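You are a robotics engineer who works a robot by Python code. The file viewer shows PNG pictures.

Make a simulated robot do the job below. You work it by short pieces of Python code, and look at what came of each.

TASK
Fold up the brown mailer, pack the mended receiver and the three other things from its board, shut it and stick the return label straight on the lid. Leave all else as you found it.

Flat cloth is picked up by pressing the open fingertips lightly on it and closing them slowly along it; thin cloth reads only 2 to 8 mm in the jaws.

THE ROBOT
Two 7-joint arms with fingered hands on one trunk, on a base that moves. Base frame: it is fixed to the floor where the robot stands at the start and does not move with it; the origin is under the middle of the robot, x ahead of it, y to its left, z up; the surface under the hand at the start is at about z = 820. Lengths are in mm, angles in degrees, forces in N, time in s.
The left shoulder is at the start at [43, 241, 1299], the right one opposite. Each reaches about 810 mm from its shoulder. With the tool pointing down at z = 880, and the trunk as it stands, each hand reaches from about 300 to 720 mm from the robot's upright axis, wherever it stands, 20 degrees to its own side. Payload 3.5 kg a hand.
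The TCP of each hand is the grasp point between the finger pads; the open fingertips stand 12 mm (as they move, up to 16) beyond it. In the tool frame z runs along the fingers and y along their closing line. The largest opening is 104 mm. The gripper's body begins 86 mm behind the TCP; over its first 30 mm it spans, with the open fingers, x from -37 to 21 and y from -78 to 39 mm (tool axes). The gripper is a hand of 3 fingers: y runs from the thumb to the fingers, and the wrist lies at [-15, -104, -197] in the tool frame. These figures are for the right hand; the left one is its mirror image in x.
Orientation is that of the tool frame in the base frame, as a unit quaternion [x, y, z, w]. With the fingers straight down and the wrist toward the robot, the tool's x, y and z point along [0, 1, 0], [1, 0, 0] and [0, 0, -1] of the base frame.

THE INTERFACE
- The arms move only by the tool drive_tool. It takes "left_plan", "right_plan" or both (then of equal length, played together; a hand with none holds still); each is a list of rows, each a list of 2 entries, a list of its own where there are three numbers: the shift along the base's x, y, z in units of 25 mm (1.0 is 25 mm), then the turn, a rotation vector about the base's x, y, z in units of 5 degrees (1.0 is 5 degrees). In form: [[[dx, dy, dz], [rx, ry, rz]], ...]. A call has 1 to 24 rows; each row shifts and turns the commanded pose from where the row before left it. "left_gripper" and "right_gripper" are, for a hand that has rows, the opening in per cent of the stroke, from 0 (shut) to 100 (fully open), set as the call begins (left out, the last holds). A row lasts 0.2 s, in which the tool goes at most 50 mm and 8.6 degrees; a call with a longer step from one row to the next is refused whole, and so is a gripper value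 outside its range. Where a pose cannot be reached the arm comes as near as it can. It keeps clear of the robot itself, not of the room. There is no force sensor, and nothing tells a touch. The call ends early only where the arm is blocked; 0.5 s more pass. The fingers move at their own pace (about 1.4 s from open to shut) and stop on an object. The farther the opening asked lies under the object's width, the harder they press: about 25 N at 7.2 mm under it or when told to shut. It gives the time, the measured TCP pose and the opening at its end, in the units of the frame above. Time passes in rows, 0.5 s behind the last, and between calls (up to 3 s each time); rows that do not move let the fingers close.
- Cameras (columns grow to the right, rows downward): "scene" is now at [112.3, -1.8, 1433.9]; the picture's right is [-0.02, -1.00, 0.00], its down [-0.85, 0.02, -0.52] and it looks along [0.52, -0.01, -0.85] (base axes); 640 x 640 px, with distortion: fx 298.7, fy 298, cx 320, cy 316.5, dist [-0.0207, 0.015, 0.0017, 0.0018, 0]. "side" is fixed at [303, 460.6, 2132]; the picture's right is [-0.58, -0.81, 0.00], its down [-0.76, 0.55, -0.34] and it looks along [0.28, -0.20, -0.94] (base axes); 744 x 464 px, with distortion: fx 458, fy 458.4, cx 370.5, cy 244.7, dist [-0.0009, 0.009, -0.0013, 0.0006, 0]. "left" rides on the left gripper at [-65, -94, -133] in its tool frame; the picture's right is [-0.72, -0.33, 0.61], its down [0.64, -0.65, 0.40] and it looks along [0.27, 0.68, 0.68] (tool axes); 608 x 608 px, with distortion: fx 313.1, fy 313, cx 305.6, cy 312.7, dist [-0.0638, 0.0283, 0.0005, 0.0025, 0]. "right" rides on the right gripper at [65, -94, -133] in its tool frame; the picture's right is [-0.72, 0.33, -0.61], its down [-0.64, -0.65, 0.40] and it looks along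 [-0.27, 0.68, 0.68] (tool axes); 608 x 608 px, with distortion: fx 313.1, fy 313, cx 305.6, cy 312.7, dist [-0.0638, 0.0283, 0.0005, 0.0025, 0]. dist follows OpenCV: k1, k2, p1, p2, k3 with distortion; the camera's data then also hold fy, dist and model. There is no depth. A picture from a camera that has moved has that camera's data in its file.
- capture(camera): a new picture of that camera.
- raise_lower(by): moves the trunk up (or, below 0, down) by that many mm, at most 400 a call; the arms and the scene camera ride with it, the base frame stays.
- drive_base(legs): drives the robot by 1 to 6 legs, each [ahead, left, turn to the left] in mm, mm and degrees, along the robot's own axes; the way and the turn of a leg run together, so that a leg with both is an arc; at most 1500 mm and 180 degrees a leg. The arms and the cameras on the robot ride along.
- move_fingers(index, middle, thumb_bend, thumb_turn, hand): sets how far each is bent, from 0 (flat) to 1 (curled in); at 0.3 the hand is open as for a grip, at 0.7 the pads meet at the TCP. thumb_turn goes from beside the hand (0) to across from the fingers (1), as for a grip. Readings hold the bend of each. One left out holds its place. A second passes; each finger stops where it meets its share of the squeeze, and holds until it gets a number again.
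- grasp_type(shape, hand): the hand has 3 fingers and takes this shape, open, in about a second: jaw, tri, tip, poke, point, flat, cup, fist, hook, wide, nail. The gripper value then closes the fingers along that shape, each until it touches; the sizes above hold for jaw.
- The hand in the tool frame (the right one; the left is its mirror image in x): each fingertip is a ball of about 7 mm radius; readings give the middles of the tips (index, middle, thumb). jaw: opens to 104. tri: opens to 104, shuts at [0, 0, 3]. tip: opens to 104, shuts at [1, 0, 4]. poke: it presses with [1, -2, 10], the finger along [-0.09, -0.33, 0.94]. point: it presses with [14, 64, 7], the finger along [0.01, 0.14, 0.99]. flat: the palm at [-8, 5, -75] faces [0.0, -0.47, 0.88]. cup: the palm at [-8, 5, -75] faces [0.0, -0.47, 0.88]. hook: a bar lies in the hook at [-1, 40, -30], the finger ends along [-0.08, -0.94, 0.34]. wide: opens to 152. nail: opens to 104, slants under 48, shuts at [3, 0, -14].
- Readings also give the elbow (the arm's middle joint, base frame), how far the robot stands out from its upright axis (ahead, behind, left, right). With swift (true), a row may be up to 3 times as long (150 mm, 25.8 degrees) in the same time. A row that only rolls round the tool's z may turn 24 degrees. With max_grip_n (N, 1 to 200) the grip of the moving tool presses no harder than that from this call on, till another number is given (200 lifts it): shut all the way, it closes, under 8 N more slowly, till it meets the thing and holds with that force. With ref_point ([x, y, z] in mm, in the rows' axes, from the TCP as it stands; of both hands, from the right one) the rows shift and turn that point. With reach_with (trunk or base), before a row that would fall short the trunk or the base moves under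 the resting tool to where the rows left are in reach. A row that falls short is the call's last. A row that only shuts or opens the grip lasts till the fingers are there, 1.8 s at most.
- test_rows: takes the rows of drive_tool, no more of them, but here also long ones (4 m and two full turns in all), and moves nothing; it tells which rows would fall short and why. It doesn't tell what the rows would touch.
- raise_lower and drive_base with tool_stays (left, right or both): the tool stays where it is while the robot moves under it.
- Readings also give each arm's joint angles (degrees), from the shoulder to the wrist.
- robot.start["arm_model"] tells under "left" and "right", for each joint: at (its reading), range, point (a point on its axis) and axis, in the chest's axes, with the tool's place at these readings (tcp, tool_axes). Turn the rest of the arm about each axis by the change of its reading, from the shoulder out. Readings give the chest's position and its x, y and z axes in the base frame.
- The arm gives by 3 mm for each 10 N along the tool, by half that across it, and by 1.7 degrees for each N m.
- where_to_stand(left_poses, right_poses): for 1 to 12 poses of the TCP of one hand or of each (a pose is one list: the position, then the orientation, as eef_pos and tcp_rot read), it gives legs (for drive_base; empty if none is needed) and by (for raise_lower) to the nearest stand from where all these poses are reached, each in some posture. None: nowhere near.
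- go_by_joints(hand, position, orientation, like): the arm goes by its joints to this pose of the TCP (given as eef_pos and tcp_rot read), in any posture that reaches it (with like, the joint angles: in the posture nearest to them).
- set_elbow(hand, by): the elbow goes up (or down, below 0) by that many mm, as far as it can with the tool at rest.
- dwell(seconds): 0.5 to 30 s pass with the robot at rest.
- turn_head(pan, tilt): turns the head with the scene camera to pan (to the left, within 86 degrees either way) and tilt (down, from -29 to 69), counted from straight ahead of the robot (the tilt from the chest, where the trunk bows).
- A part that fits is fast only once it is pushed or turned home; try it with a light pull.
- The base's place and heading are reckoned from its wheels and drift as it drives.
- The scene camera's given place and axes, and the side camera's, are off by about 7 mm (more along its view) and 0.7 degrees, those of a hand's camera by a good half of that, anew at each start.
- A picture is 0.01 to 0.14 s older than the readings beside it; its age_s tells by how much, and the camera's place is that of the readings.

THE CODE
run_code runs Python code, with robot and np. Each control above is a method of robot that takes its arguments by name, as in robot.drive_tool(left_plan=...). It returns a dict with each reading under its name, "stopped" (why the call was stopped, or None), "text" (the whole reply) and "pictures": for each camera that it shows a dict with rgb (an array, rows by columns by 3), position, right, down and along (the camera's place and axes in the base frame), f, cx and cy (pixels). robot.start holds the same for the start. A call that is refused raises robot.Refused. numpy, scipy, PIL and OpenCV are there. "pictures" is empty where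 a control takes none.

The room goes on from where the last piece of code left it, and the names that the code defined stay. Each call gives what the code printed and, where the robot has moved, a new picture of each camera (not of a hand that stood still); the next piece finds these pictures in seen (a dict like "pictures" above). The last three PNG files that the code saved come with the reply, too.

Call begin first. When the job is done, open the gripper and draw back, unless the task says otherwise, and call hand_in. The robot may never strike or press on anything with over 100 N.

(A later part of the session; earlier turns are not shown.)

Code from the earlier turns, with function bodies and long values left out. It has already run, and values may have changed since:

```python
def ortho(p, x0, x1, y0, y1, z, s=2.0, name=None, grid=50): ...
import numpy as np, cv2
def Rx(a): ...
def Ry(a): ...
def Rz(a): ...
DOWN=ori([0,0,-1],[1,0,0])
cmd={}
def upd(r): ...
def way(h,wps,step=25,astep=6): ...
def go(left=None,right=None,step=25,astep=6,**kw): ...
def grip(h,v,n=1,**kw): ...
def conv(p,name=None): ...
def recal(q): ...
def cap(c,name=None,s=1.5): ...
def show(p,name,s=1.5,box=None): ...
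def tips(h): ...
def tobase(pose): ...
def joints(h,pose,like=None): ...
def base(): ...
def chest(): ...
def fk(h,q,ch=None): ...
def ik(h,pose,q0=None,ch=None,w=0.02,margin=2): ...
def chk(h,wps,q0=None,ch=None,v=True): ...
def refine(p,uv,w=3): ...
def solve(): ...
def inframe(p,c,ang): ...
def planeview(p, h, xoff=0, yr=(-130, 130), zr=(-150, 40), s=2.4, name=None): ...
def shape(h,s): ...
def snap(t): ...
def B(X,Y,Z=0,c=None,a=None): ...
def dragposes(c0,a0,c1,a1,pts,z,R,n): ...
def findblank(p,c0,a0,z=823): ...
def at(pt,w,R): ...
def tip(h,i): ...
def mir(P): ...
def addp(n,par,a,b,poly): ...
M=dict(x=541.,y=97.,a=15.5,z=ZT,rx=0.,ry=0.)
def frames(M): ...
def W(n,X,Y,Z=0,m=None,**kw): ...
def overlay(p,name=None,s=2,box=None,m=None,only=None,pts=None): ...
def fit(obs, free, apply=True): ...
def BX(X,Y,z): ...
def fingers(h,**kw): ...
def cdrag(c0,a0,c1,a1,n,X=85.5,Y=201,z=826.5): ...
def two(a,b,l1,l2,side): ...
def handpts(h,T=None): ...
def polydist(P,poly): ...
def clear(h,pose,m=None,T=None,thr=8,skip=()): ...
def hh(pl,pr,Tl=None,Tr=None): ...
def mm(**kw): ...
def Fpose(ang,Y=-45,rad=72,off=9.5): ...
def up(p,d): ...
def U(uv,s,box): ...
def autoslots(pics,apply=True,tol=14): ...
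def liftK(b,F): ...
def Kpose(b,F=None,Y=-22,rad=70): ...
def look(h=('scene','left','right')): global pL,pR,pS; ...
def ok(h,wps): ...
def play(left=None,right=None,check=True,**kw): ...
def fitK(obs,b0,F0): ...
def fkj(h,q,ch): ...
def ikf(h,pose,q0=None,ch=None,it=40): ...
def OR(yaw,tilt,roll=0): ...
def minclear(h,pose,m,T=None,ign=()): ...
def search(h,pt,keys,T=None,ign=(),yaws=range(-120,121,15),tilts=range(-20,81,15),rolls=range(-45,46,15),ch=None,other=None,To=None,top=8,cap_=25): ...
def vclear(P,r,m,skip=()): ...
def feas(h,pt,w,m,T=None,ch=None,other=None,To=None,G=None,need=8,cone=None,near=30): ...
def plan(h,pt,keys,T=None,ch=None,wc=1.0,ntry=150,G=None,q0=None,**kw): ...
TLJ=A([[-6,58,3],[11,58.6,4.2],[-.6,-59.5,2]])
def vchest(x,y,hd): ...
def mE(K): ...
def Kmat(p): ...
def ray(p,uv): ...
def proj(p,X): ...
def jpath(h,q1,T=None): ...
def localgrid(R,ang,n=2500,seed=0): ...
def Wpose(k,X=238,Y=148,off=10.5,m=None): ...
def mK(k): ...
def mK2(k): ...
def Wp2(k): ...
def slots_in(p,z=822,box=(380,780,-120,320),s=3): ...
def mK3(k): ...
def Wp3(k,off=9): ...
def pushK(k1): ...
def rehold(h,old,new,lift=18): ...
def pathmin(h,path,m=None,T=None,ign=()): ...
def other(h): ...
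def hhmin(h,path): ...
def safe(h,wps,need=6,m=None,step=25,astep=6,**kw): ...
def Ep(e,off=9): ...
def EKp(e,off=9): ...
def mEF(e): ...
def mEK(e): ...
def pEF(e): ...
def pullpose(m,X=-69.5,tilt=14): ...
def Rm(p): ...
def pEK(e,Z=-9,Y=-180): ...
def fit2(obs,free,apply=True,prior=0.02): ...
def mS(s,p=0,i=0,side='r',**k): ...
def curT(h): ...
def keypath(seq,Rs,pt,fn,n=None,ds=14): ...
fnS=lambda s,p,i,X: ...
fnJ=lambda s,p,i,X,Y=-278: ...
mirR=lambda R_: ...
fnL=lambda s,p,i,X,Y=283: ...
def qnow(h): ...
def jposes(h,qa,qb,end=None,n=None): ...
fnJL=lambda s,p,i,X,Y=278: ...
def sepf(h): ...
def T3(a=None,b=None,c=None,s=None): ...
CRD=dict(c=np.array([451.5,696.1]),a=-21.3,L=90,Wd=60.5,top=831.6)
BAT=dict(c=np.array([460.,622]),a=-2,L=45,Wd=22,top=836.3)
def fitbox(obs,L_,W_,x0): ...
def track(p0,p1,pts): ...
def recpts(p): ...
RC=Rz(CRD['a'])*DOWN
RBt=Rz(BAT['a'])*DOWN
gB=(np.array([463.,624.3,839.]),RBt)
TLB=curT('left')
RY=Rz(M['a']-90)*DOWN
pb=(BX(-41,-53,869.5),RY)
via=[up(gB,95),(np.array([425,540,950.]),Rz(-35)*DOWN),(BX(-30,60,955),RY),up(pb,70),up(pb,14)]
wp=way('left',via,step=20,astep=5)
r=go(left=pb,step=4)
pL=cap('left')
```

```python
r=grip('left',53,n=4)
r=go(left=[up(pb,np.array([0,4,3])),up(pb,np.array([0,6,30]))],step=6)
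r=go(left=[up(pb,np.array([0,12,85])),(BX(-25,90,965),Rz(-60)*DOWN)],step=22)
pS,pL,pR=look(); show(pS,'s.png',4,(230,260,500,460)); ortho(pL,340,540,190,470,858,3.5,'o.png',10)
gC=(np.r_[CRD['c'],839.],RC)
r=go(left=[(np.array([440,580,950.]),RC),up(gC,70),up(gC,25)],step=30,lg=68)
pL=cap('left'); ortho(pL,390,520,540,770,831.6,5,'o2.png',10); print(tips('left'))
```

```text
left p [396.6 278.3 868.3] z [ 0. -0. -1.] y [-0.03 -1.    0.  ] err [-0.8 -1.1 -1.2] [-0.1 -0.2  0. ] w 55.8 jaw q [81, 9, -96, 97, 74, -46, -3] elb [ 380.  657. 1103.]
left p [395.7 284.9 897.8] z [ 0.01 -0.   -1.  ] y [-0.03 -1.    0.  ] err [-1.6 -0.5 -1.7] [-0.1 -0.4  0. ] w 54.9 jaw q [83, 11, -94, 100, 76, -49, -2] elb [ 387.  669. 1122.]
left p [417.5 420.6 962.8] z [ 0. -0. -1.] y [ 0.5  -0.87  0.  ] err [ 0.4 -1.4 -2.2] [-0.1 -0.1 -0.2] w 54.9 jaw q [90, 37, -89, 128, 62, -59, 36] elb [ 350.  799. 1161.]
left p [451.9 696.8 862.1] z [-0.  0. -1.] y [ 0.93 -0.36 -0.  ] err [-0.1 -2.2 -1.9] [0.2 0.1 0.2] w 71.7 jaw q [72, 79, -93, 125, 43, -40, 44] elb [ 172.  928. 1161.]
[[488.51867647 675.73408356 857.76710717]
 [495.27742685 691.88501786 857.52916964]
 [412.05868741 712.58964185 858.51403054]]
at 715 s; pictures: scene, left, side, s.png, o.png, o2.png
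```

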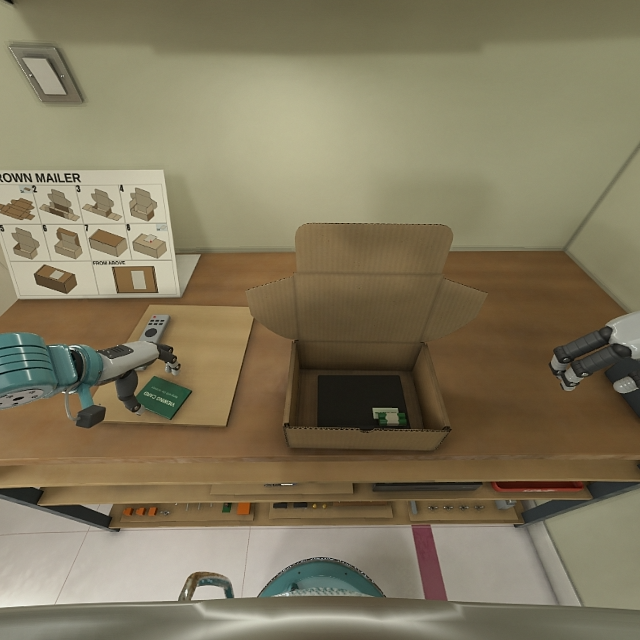

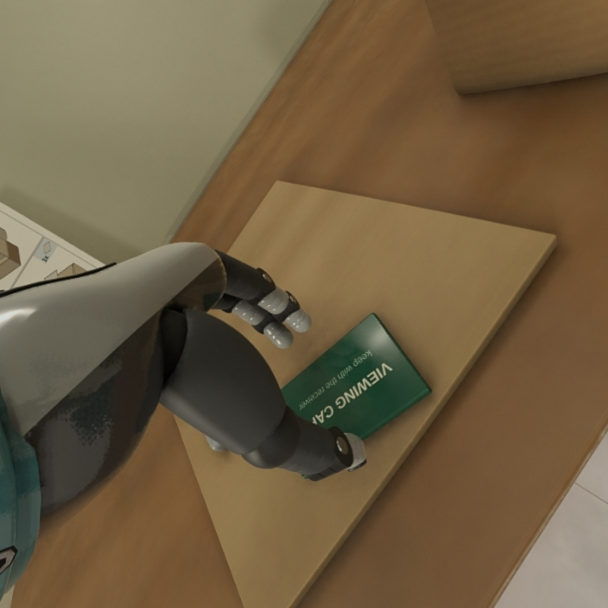

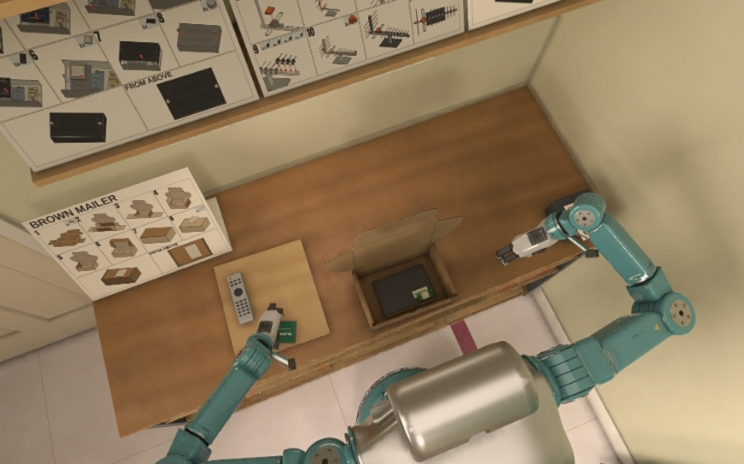

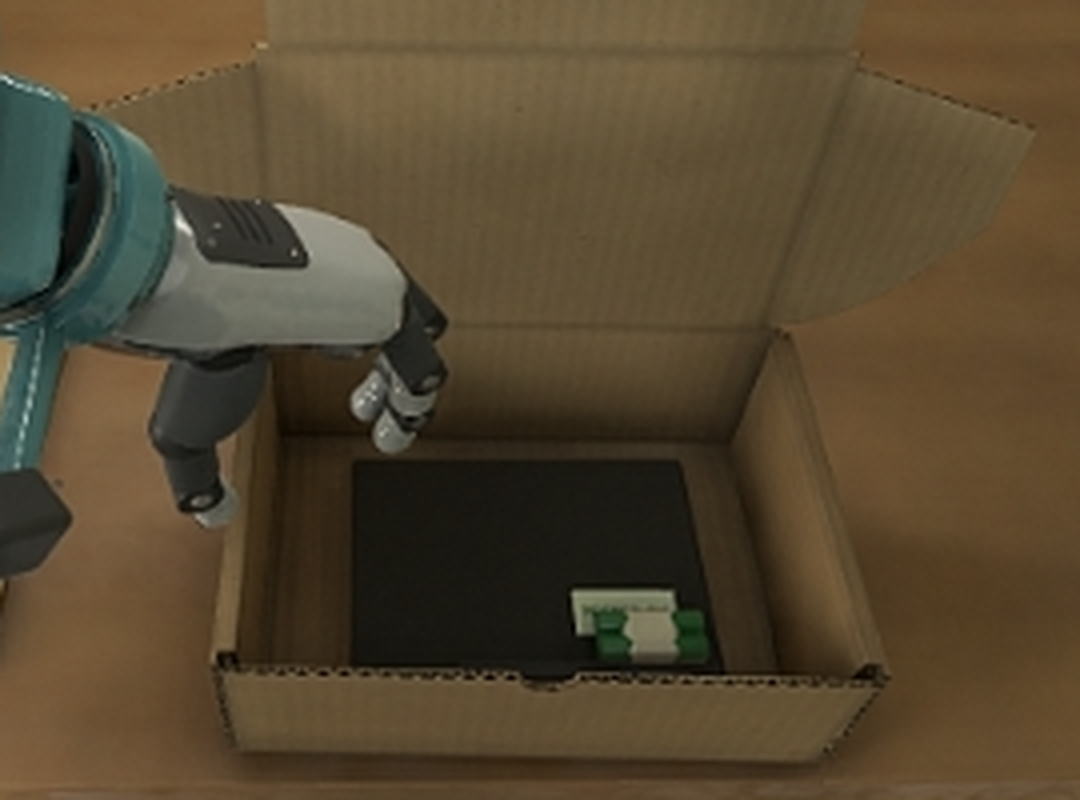

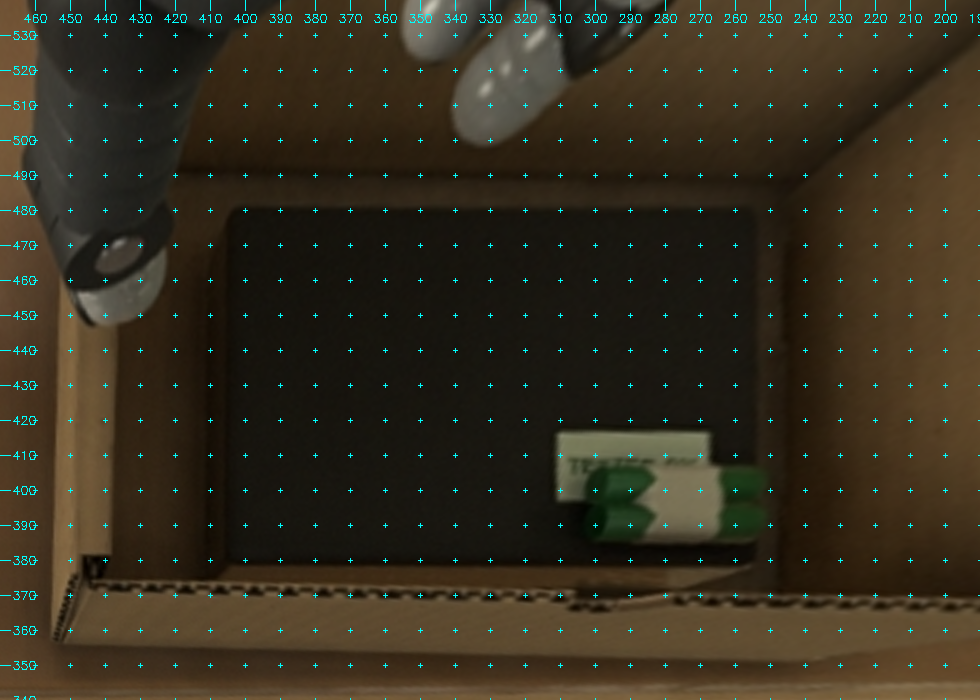

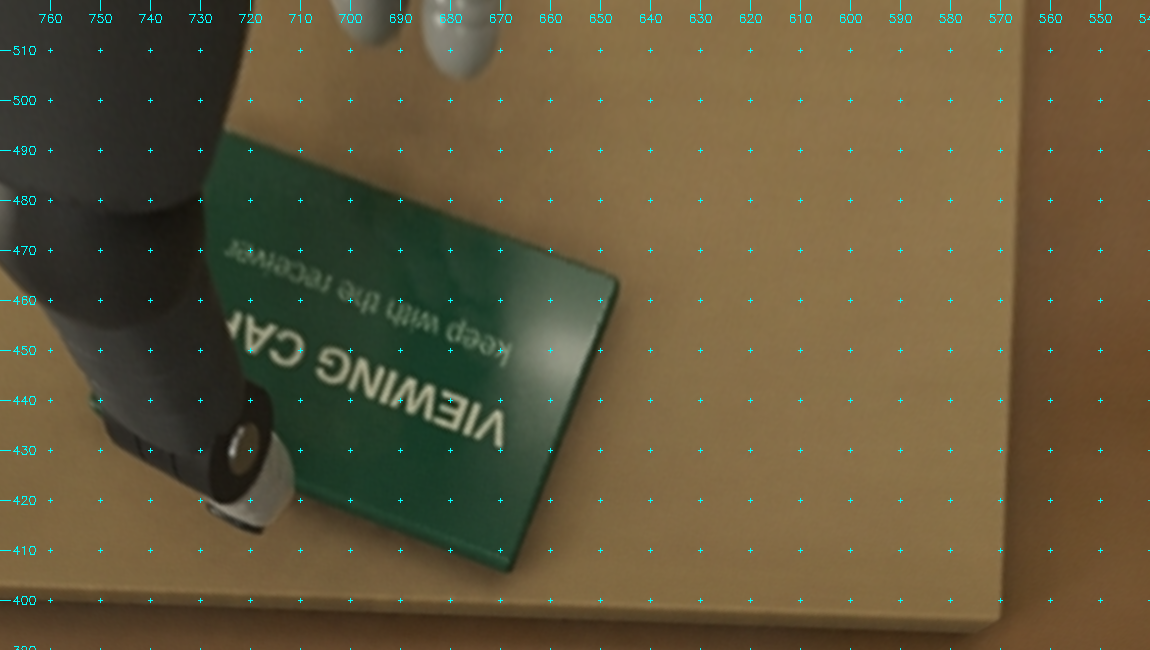

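```python
M['y']-=4
r=go(left=up(cmd['left'],25),step=25,lg=100)
# card path: centre and yaw
cs=[];c=np.array([452,699.]);ya=-21.3
while c[1]>573.5:
    cs.append((c.copy(),ya)); d=Rz(ya).apply([0,-1,0])[:2]; c=c+d*6; ya=min(-2,ya+2.6)
print(cs[-1])
def pushpose(c,ya,gap=0,z=833.3):
    w=np.r_[c+Rz(ya).apply([0,45+7.5+gap,0])[:2],z]
    return at((TLJ[0]+TLJ[1])/2,w,Rz(ya-90)*Rx(0)*DOWN)
p0=pushpose(*cs[0],gap=7); print(np.round(p0[0]),[np.round(p0[0]+p0[1].apply(t)) for t in TLJ],clear('left',p0,M,TLJ,thr=15))
pp=[pushpose(*x) for x in cs]
print(ok('left',[up(p0,45),p0]+pp[::3]))
r=safe('left',[up(p0,45),up(p0,14)],need=5,step=25,astep=7)
r=go(left=p0,step=4); print(tips('left'))
pS,pL,pR=look(); show(pS,'s.png',6,(70,290,250,440))
```

```text
left p [451.4 694.8 886.7] z [-0.  0. -1.] y [ 0.93 -0.36 -0.  ] err [-0.6 -4.2 -2.3] [0.2 0.1 0.2] w 97.9 jaw q [75, 81, -91, 127, 48, -43, 42] elb [ 168.  929. 1171.]
(array([439.18899259, 574.38475156]), -2)
[492. 810. 837.] [array([466., 758., 834.]), array([481., 751., 833.]), array([514., 865., 835.])] {'table:index': 7, 'table:middle': 6, 'table:thumb': 8, 'board:index': -1, 'board:middle': -2}
True
left p [492.8 809.8 851.3] z [ 0.  0. -1.] y [-0.36 -0.93 -0.  ] err [0.3 0.1 0.4] [ 0.1 -0.  -0.1] w 103.0 jaw q [80, 55, -91, 55, 125, -88, -118] elb [ 282.  871. 1136.]
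left p [492.6 808.6 839.7] z [-0.   -0.01 -1.  ] y [-0.36 -0.93  0.01] err [ 0.1 -1.1  2.8] [-0.3  0.  -0.1] w 102.7 jaw q [78, 54, -90, 53, 125, -87, -120] elb [ 285.  864. 1129.]
[[466.60301374 757.33361388 837.41710884]
 [482.08867261 749.97293066 835.65508961]
 [514.33252013 864.19410383 838.15866622]]
at 721 s; pictures: scene, left, side, s.png
```

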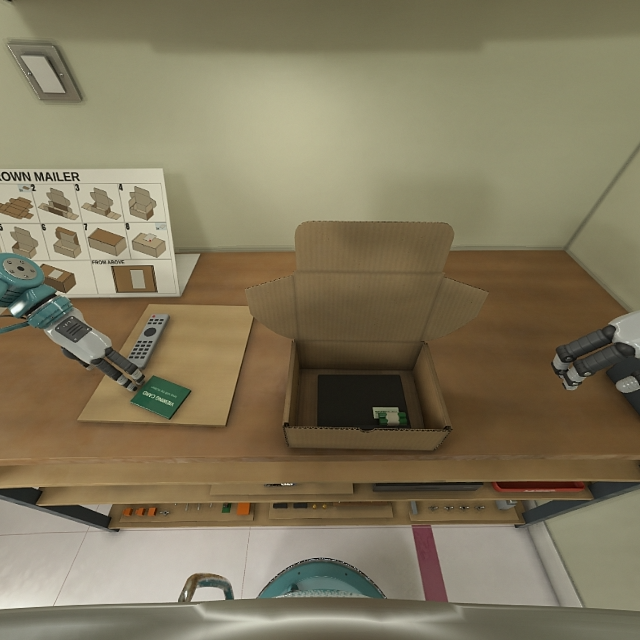

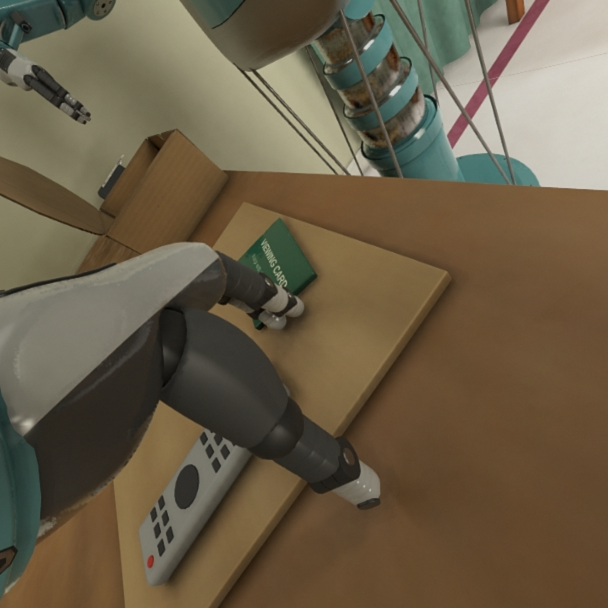

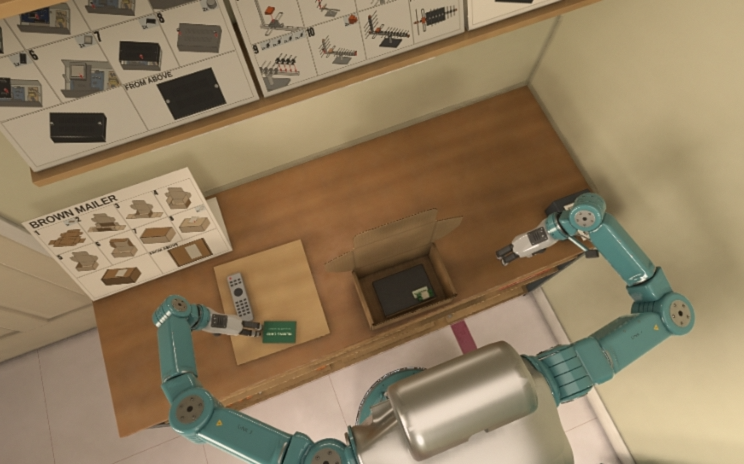

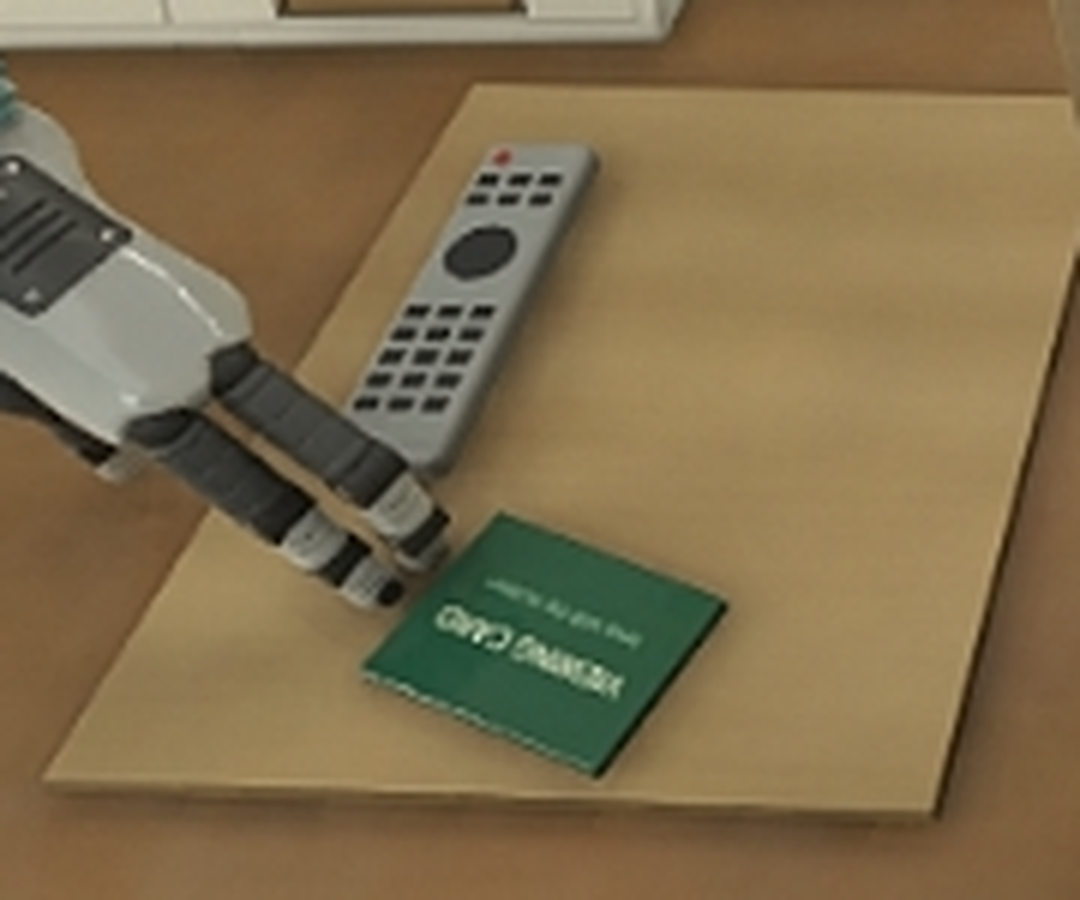

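```python
pp=[pushpose(*x,z=836) for x in cs]
r=go(left=pushpose(*cs[0],gap=7,z=836),step=3); print(tips('left'))
r=play(left=pp[:14])
pS,pL,pR=look(); ortho(pS,380,520,520,770,831.6,5,'o.png',10); print(tips('left'),cs[13])
```

```text
left p [492.4 808.7 839.6] z [-0.   -0.01 -1.  ] y [-0.36 -0.93  0.01] err [-0.1 -1.  -0. ] [-0.5  0.1 -0.1] w 102.6 jaw q [78, 54, -90, 53, 125, -88, -120] elb [ 285.  864. 1129.]
[[466.37984676 757.37867812 837.46797902]
 [481.86169487 750.01459736 835.68677336]
 [514.04035294 863.50898146 837.11461859]]
left p [440.8 732.  840.6] z [-0. -0. -1.] y [-0.04 -1.    0.  ] err [-1.5 -1.2  1. ] [-0.2  0.1 -0.1] w 102.6 jaw q [76, 70, -92, 92, 122, -60, -88] elb [ 214.  913. 1149.]
[[433.17469313 675.04548796 838.25041534]
 [450.15852351 674.32377062 837.42662548]
 [443.09831639 790.96270788 838.34954944]] (array([440.86416843, 622.35551126]), -2)
at 724 s; pictures: scene, left, side, o.png
```

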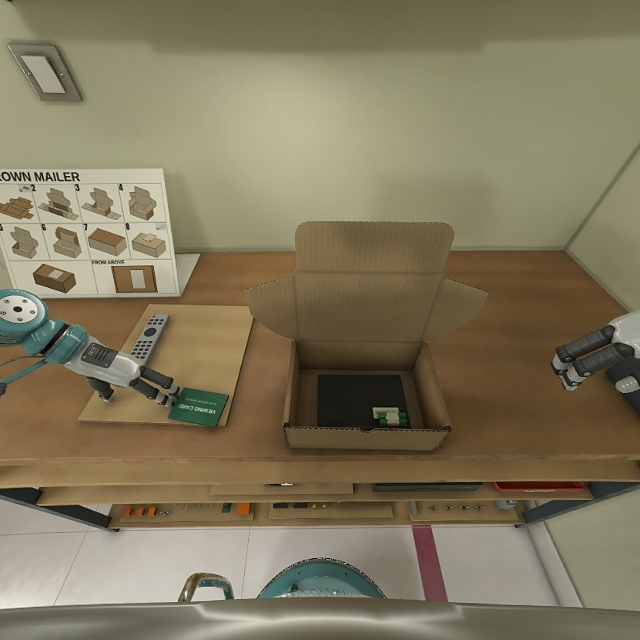

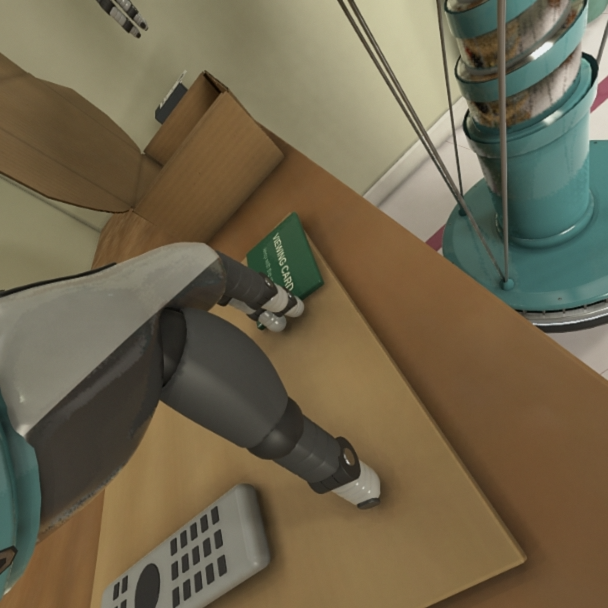

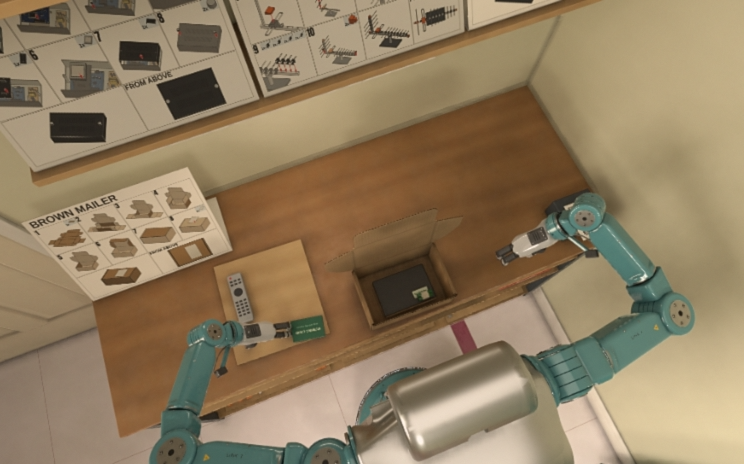

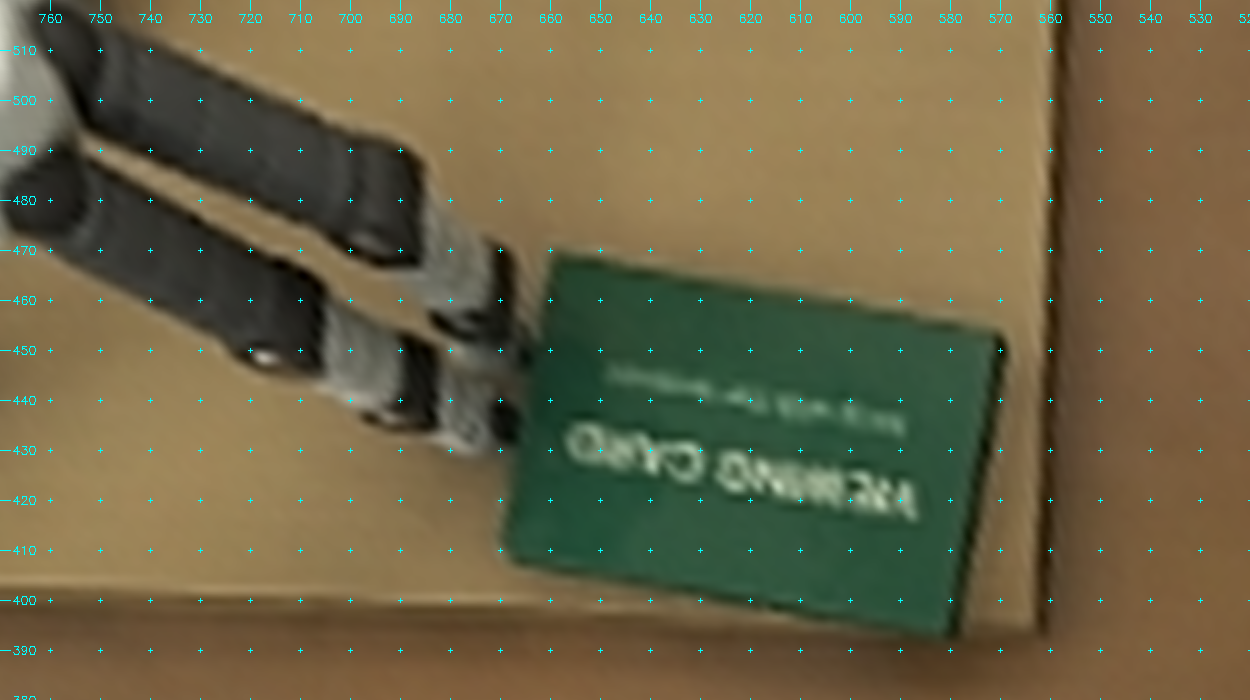

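```python
c=np.array([429.5,622.]); 
r=go(left=[up(cmd['left'],np.array([0,4,0])),pushpose(c,-8,gap=3,z=836)],step=4)
pp=[pushpose(c+np.array([-0.09,-1])*d,-8+d/15,z=836) for d in np.linspace(0,46,10)]
r=play(left=pp)
r=go(left=[up(cmd['left'],np.array([0,6,3])),up(cmd['left'],np.array([0,10,45]))],step=10)
pS,pL,pR=look(); ortho(pS,370,500,500,700,831.6,5,'o.png',10); ortho(pL,370,500,500,700,831.6,5,'o2.png',10)
```

```text
left p [442.7 733.1 840.9] z [ 0.   -0.01 -1.  ] y [-0.14 -0.99  0.01] err [-0.1 -1.9  1.3] [-0.3 -0.   0.2] w 102.9 jaw q [76, 68, -92, 89, 123, -64, -93] elb [ 226.  908. 1146.]
left p [430.3 684.8 841.3] z [ 0. -0. -1.] y [-0.09 -1.    0.  ] err [-2.1 -1.8  1.7] [-0.1 -0.1 -0.1] w 103.0 jaw q [75, 68, -92, 99, 117, -56, -81] elb [ 224.  906. 1144.]
left p [431.5 695.5 882.8] z [ 0.  0. -1.] y [-0.09 -1.   -0.  ] err [-0.8 -1.1 -1.8] [ 0.1 -0.1 -0.2] w 102.6 jaw q [80, 71, -91, 102, 118, -61, -78] elb [ 214.  917. 1164.]
at 729 s; pictures: scene, left, side, o.png, o2.png
```

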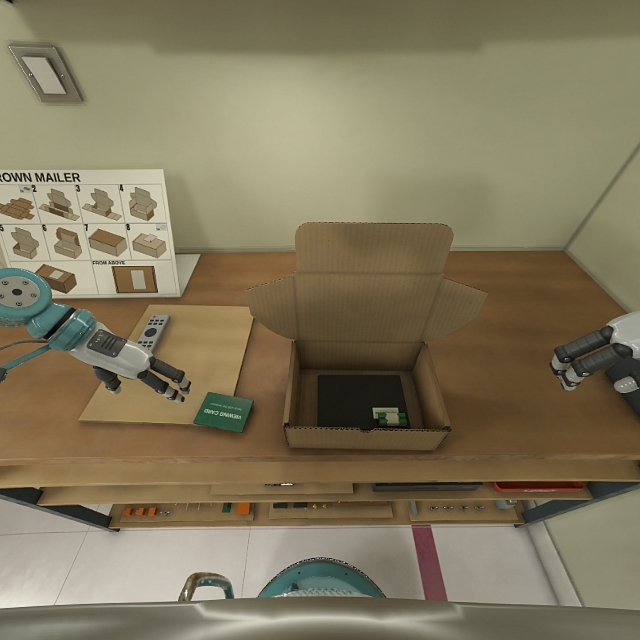

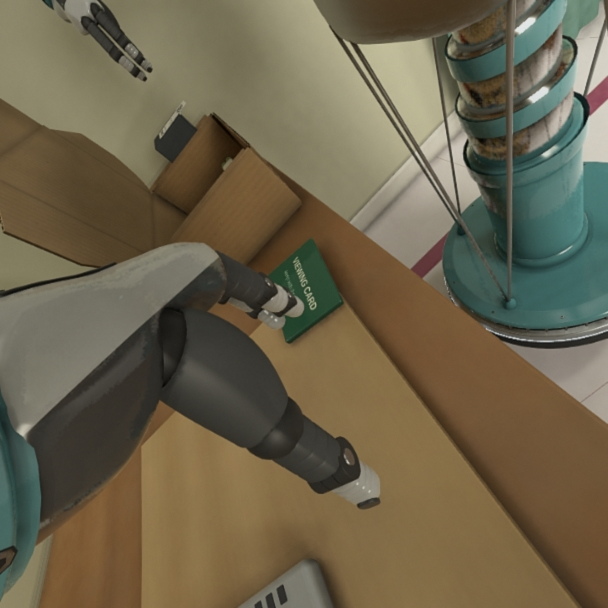

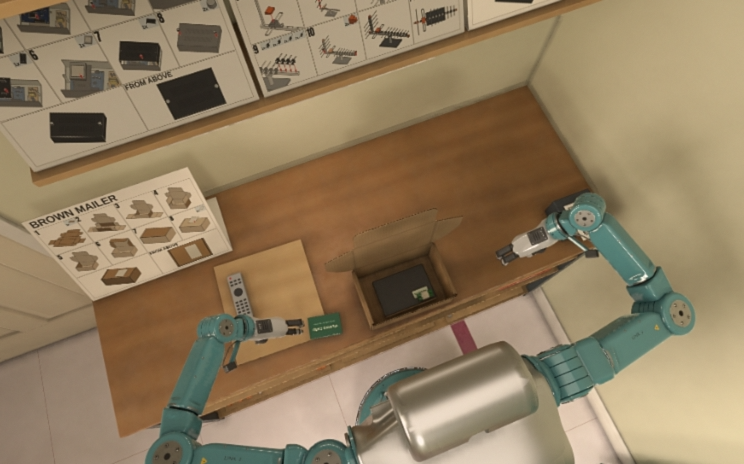

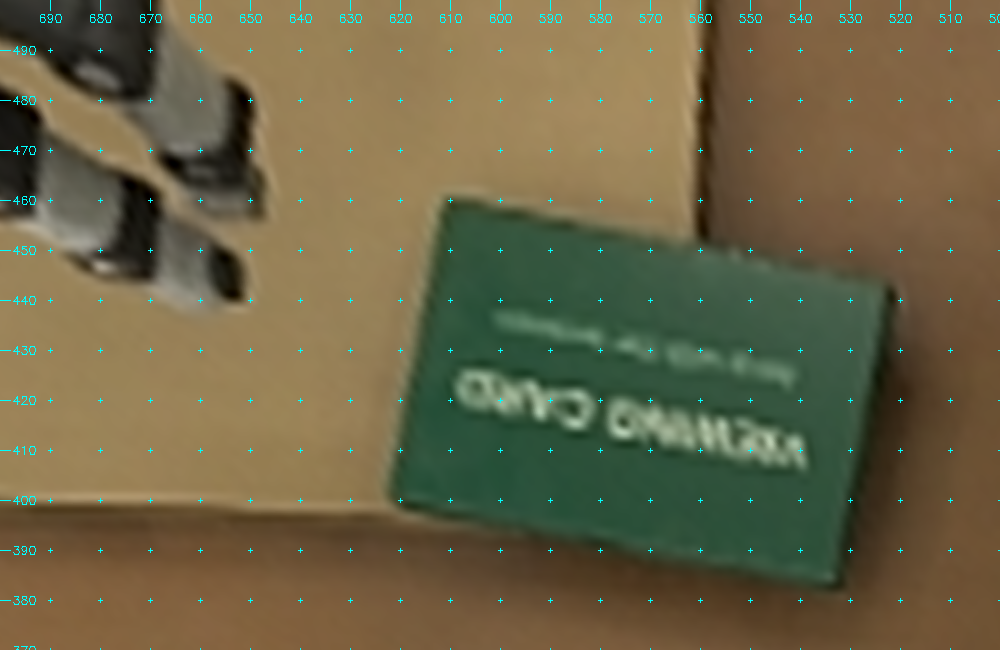

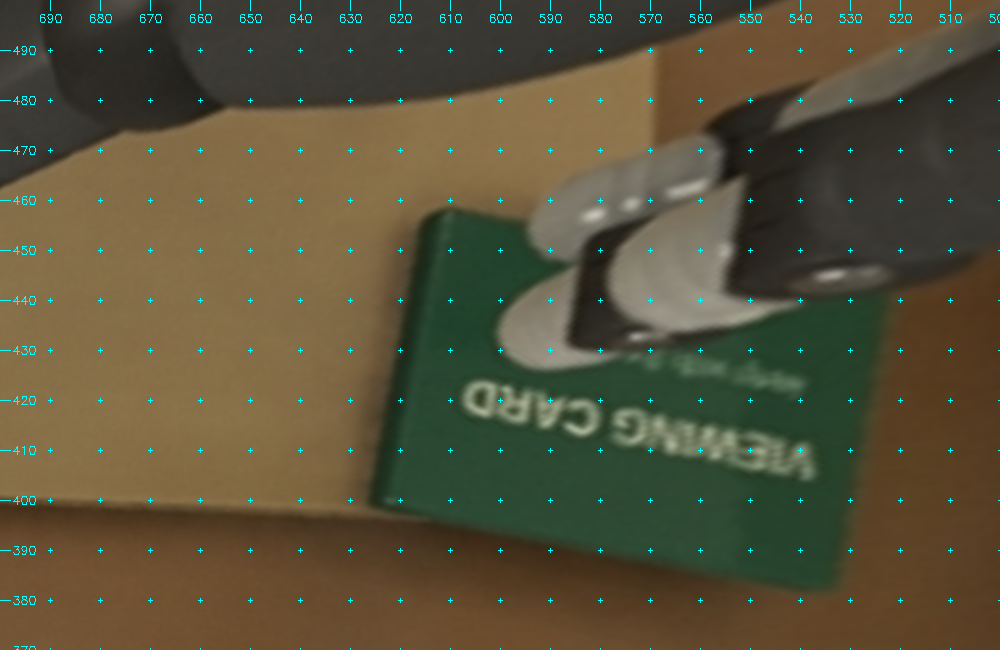

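```python
RC=Rz(-11)*DOWN; gC=(np.array([415.8,544.,834.5]),RC)
r=grip('left',70,n=1)
print(ok('left',[up(cmd['left'],30),up(gC,70),gC]))
r=safe('left',[up(cmd['left'],30),up(gC,70),up(gC,22)],need=5,step=25,astep=7)
pL=cap('left'); ortho(pL,370,500,500,700,831.6,5,'o2.png',10); print(tips('left'))
```

```text
left p [432.  695.4 882.8] z [ 0.  0. -1.] y [-0.09 -1.   -0.  ] err [-0.4 -1.2 -1.8] [ 0.1 -0.2 -0.2] w 73.5 jaw q [80, 71, -91, 102, 118, -61, -78] elb [ 213.  914. 1158.]
True
left p [416.  544.1 855.6] z [-0. -0. -1.] y [ 0.98 -0.19 -0.  ] err [ 0.2  0.1 -0.9] [-0.   0.2 -0. ] w 73.5 jaw q [69, 51, -95, 136, 21, -78, 82] elb [ 279.  853. 1094.]
[[456.93365414 530.49096434 851.68516751]
 [460.36011723 546.02196414 850.87436794]
 [372.33015269 552.75603693 852.42278854]]
at 735 s; pictures: scene, left, side, o2.png
```

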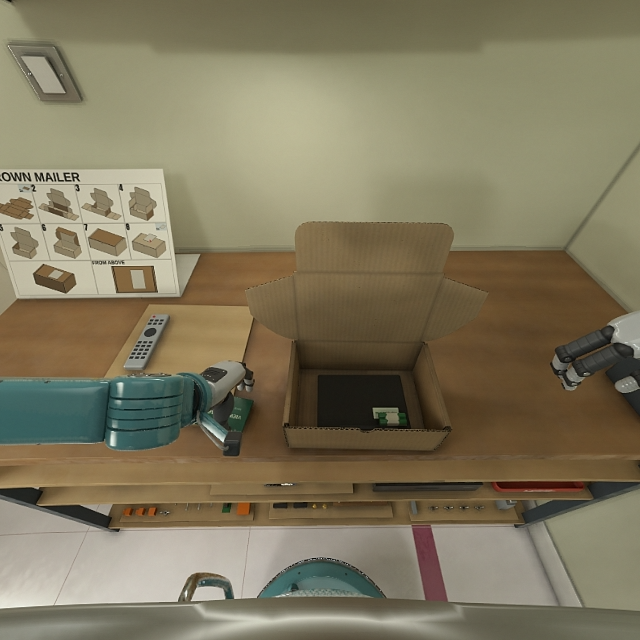

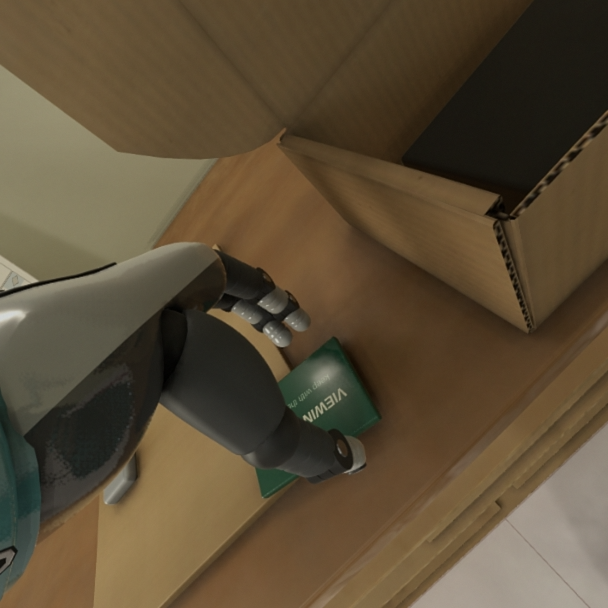

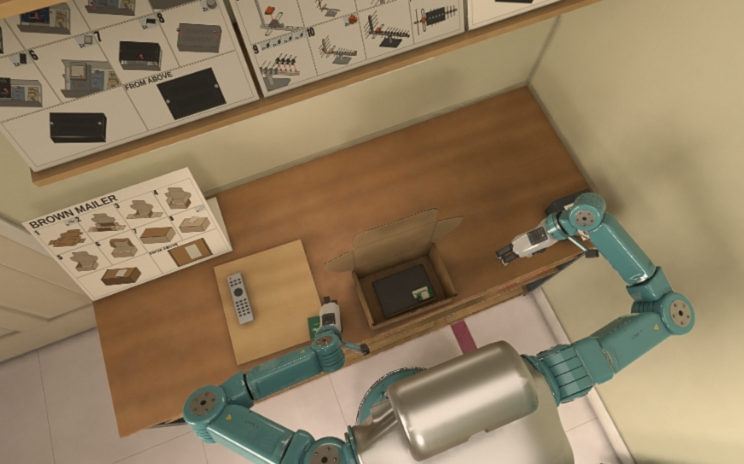

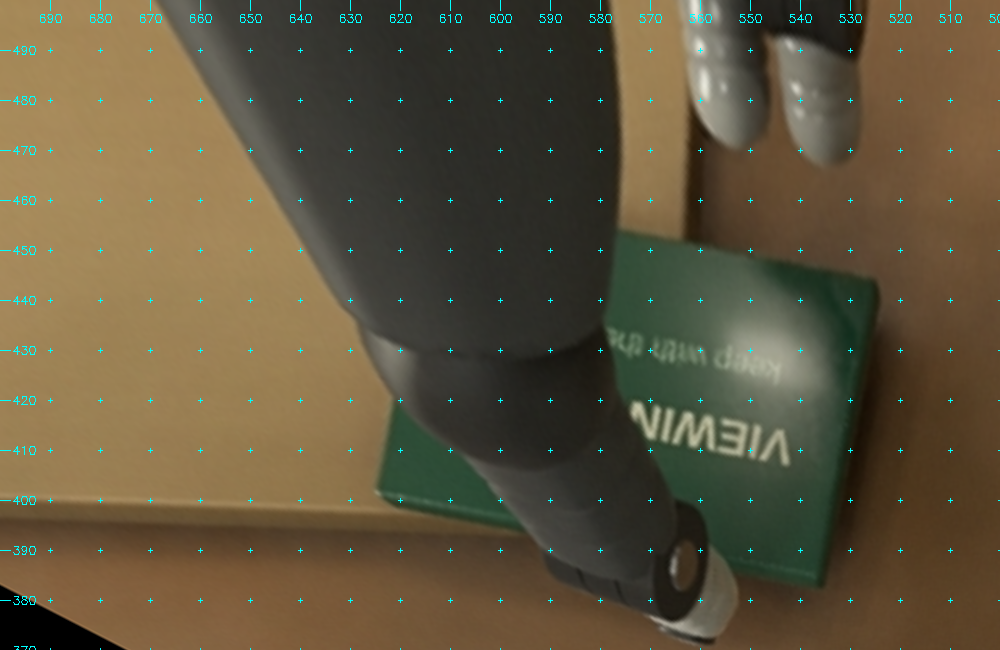

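```python
gC=(np.array([418.5,548.5,834.]),RC)
r=go(left=[up(gC,14),gC],step=4); print(tips('left'))
r=grip('left',0,n=7,max_grip_n=10); r=robot.dwell(seconds=1.5); upd(r); print(curT('left'),r['left_grip_width'],tips('left'))
pA=cap('left'); show(pA,'l0.png',4,(220,270,420,510))
r=go(left=up(gC,20),step=4)
pB=cap('left'); r=robot.dwell(seconds=2); upd(r)
pS,pL,pR=look(); show(pL,'l.png',4,(220,270,420,510)); print(curT('left'),r['left_grip_width'],np.abs(pB['rgb'][330:450,290:380].astype(int)-pL['rgb'][330:450,290:380]).mean())
```

```text
left p [418.  547.6 834. ] z [-0.01 -0.   -1.  ] y [ 0.98 -0.19 -0.01] err [-0.5 -0.9 -0. ] [-0.   0.3 -0. ] w 73.5 jaw q [66, 51, -96, 133, 18, -75, 82] elb [ 278.  855. 1087.]
[[458.91974513 534.07546882 829.97036679]
 [462.34390052 549.60641037 829.14877417]
 [374.31866513 556.34060253 830.94560199]]
left p [418.1 547.6 834.3] z [-0. -0. -1.] y [ 0.98 -0.19 -0.  ] err [-0.4 -0.9  0.3] [-0.1  0.2 -0. ] w 56.4 jaw q [66, 51, -96, 133, 18, -75, 82] elb [ 275.  854. 1084.]
[[ -5.8  35.5   3. ]
 [ 10.   35.4   4.3]
 [ -0.1 -37.6   3. ]] 56.4 [[451.82713881 535.09777598 831.17710984]
 [454.74044174 550.62414388 829.84123336]
 [381.16116756 554.65152192 831.44455423]]
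left p [419.1 548.  854.6] z [-0. -0. -1.] y [ 0.98 -0.19 -0.  ] err [ 0.6 -0.5  0.6] [-0.1  0.2 -0. ] w 56.4 jaw q [68, 51, -94, 136, 21, -77, 82] elb [ 279.  856. 1092.]
[[ -5.8  35.5   3. ]
 [ 10.   35.4   4.3]
 [ -0.1 -37.6   3. ]] 56.4 1.8544135802469135
at 744 s; pictures: scene, left, side, l0.png, l.png
```

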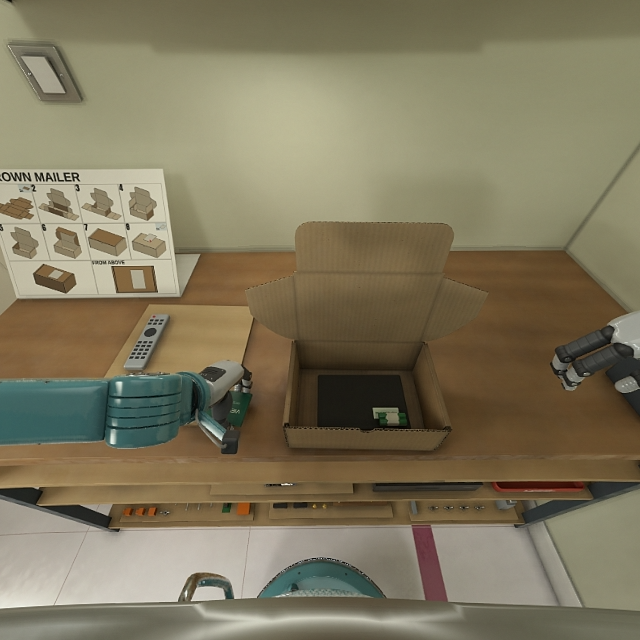

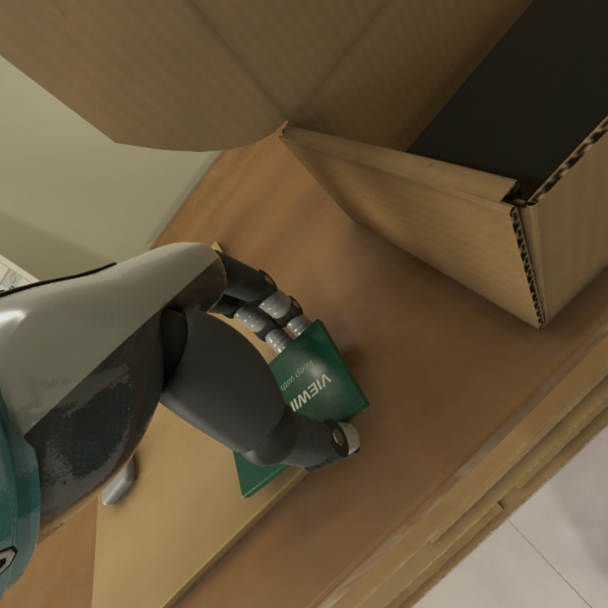

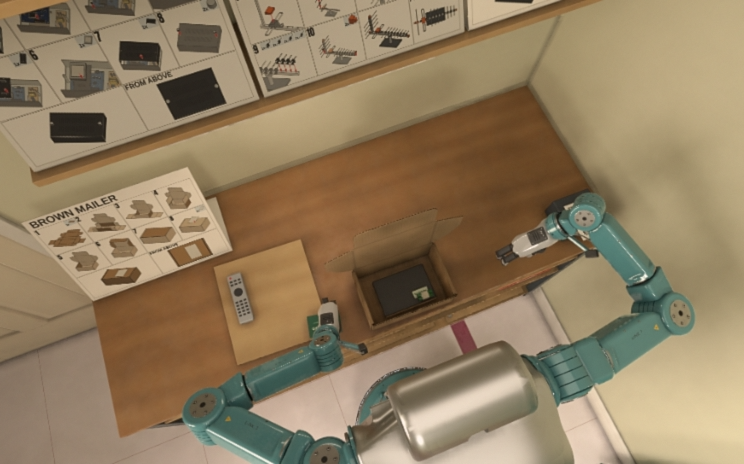

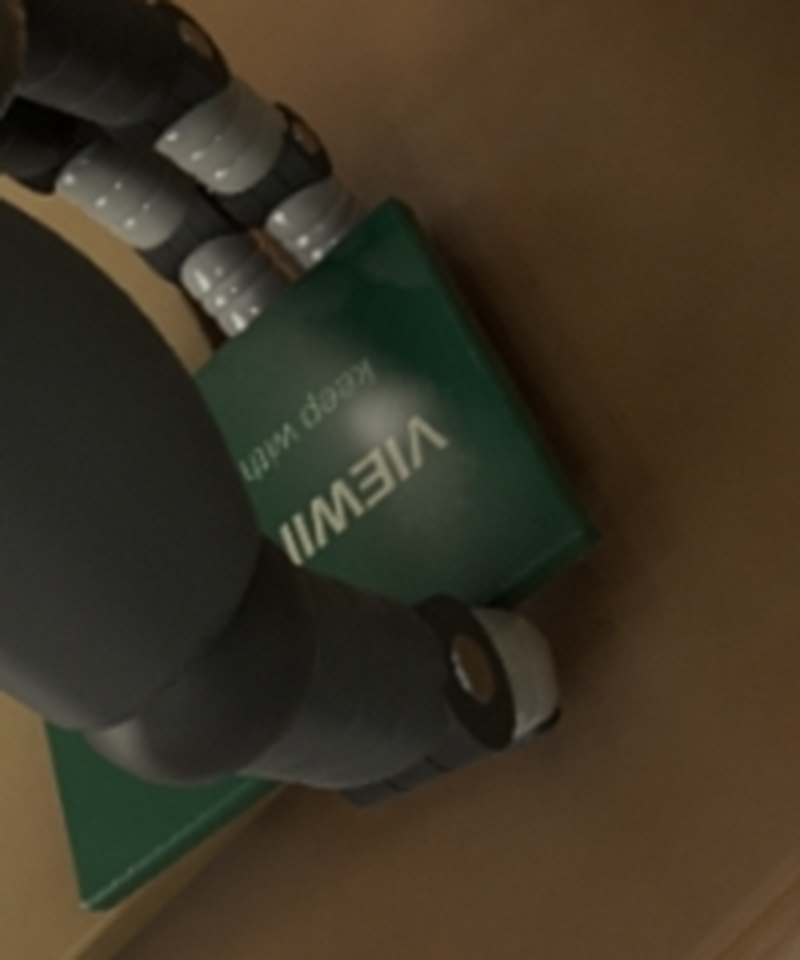

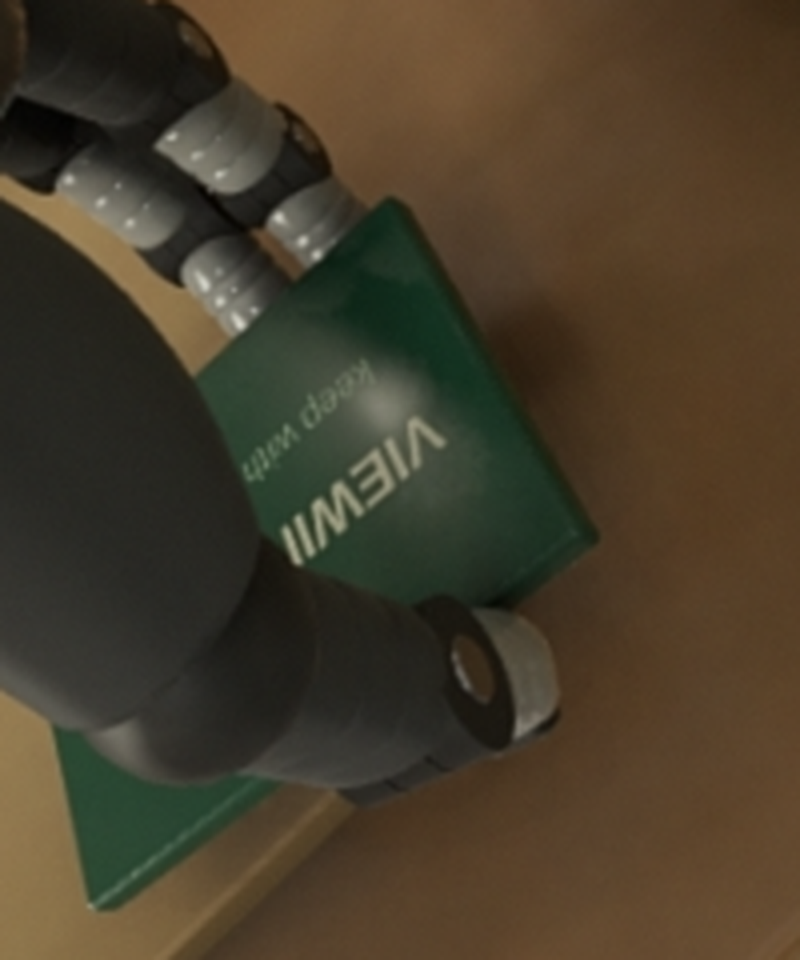

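```python
TLC=curT('left'); RB=Rz(M['a'])*DOWN
pc=(BX(2,-10,867.5),RB)
print(clear('left',pc,M,TLC,thr=15))
via=[up(gC,70),(np.array([420,540,945.]),RB),(BX(-8,60,945),RB),up(pc,70),up(pc,14)]
wp=way('left',via,step=18,astep=5); print(pathmin('left',wp,T=TLC),ok('left',wp[::2]+[pc]))
r=play(left=wp); print(curT('left'))
r=go(left=pc,step=4)
pL=cap('left'); show(pL,'l1.png',2.5,(200,200,560,560))
r=grip('left',66,n=4)
r=go(left=[up(pc,np.array([-1,0,25]))],step=8)
r=go(left=[up(pc,np.array([-3,0,80])),(BX(-25,100,965),Rz(-50)*DOWN)],step=22)
pS,pL,pR=look(); show(pS,'s.png',4,(230,260,500,460)); ortho(pL,340,540,190,470,859,3.5,'o.png',10)
```

```text
{'rin:index': 4, 'rin:middle': 3, 'rin:thumb': 4}
(17, 'L:middleP') True
left p [441.5 315.5 881.7] z [-0.  0. -1.] y [ 1.   -0.03 -0.  ] err [ 0.1 -1.8  0.2] [ 0.2  0.1 -0. ] w 56.9 jaw q [78, 0, -96, 103, 34, -97, 101] elb [ 377.  609. 1094.]
[[ -5.8  35.5   3. ]
 [ 10.   35.4   4.3]
 [ -0.1 -37.6   3. ]]
left p [442.2 316.7 868.5] z [-0.  0. -1.] y [ 1.   -0.03 -0.  ] err [ 0.7 -0.6  1. ] [ 0.2  0.1 -0. ] w 56.5 jaw q [77, 0, -97, 102, 32, -95, 101] elb [ 375.  611. 1088.]
left p [442.  316.6 868.6] z [-0.  0. -1.] y [ 1.   -0.03 -0.  ] err [ 0.5 -0.8  1.1] [ 0.2  0.1 -0. ] w 69.9 jaw q [77, 0, -97, 102, 32, -95, 101] elb [ 375.  611. 1088.]
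left p [441.6 315.9 892.8] z [-0.  0. -1.] y [ 1.   -0.03 -0.  ] err [ 1.2 -1.4  0.3] [ 0.1  0.1 -0. ] w 69.9 jaw q [79, 0, -94, 104, 34, -98, 100] elb [ 382.  611. 1099.]
left p [416.2 427.7 962.9] z [ 0.  0. -1.] y [ 0.64 -0.76  0.  ] err [-1.2 -0.3 -2.1] [ 0.1 -0.1  0.1] w 69.9 jaw q [88, 37, -89, 131, 54, -66, 50] elb [ 348.  799. 1156.]
at 757 s; pictures: scene, left, side, l1.png, s.png, o.png
```

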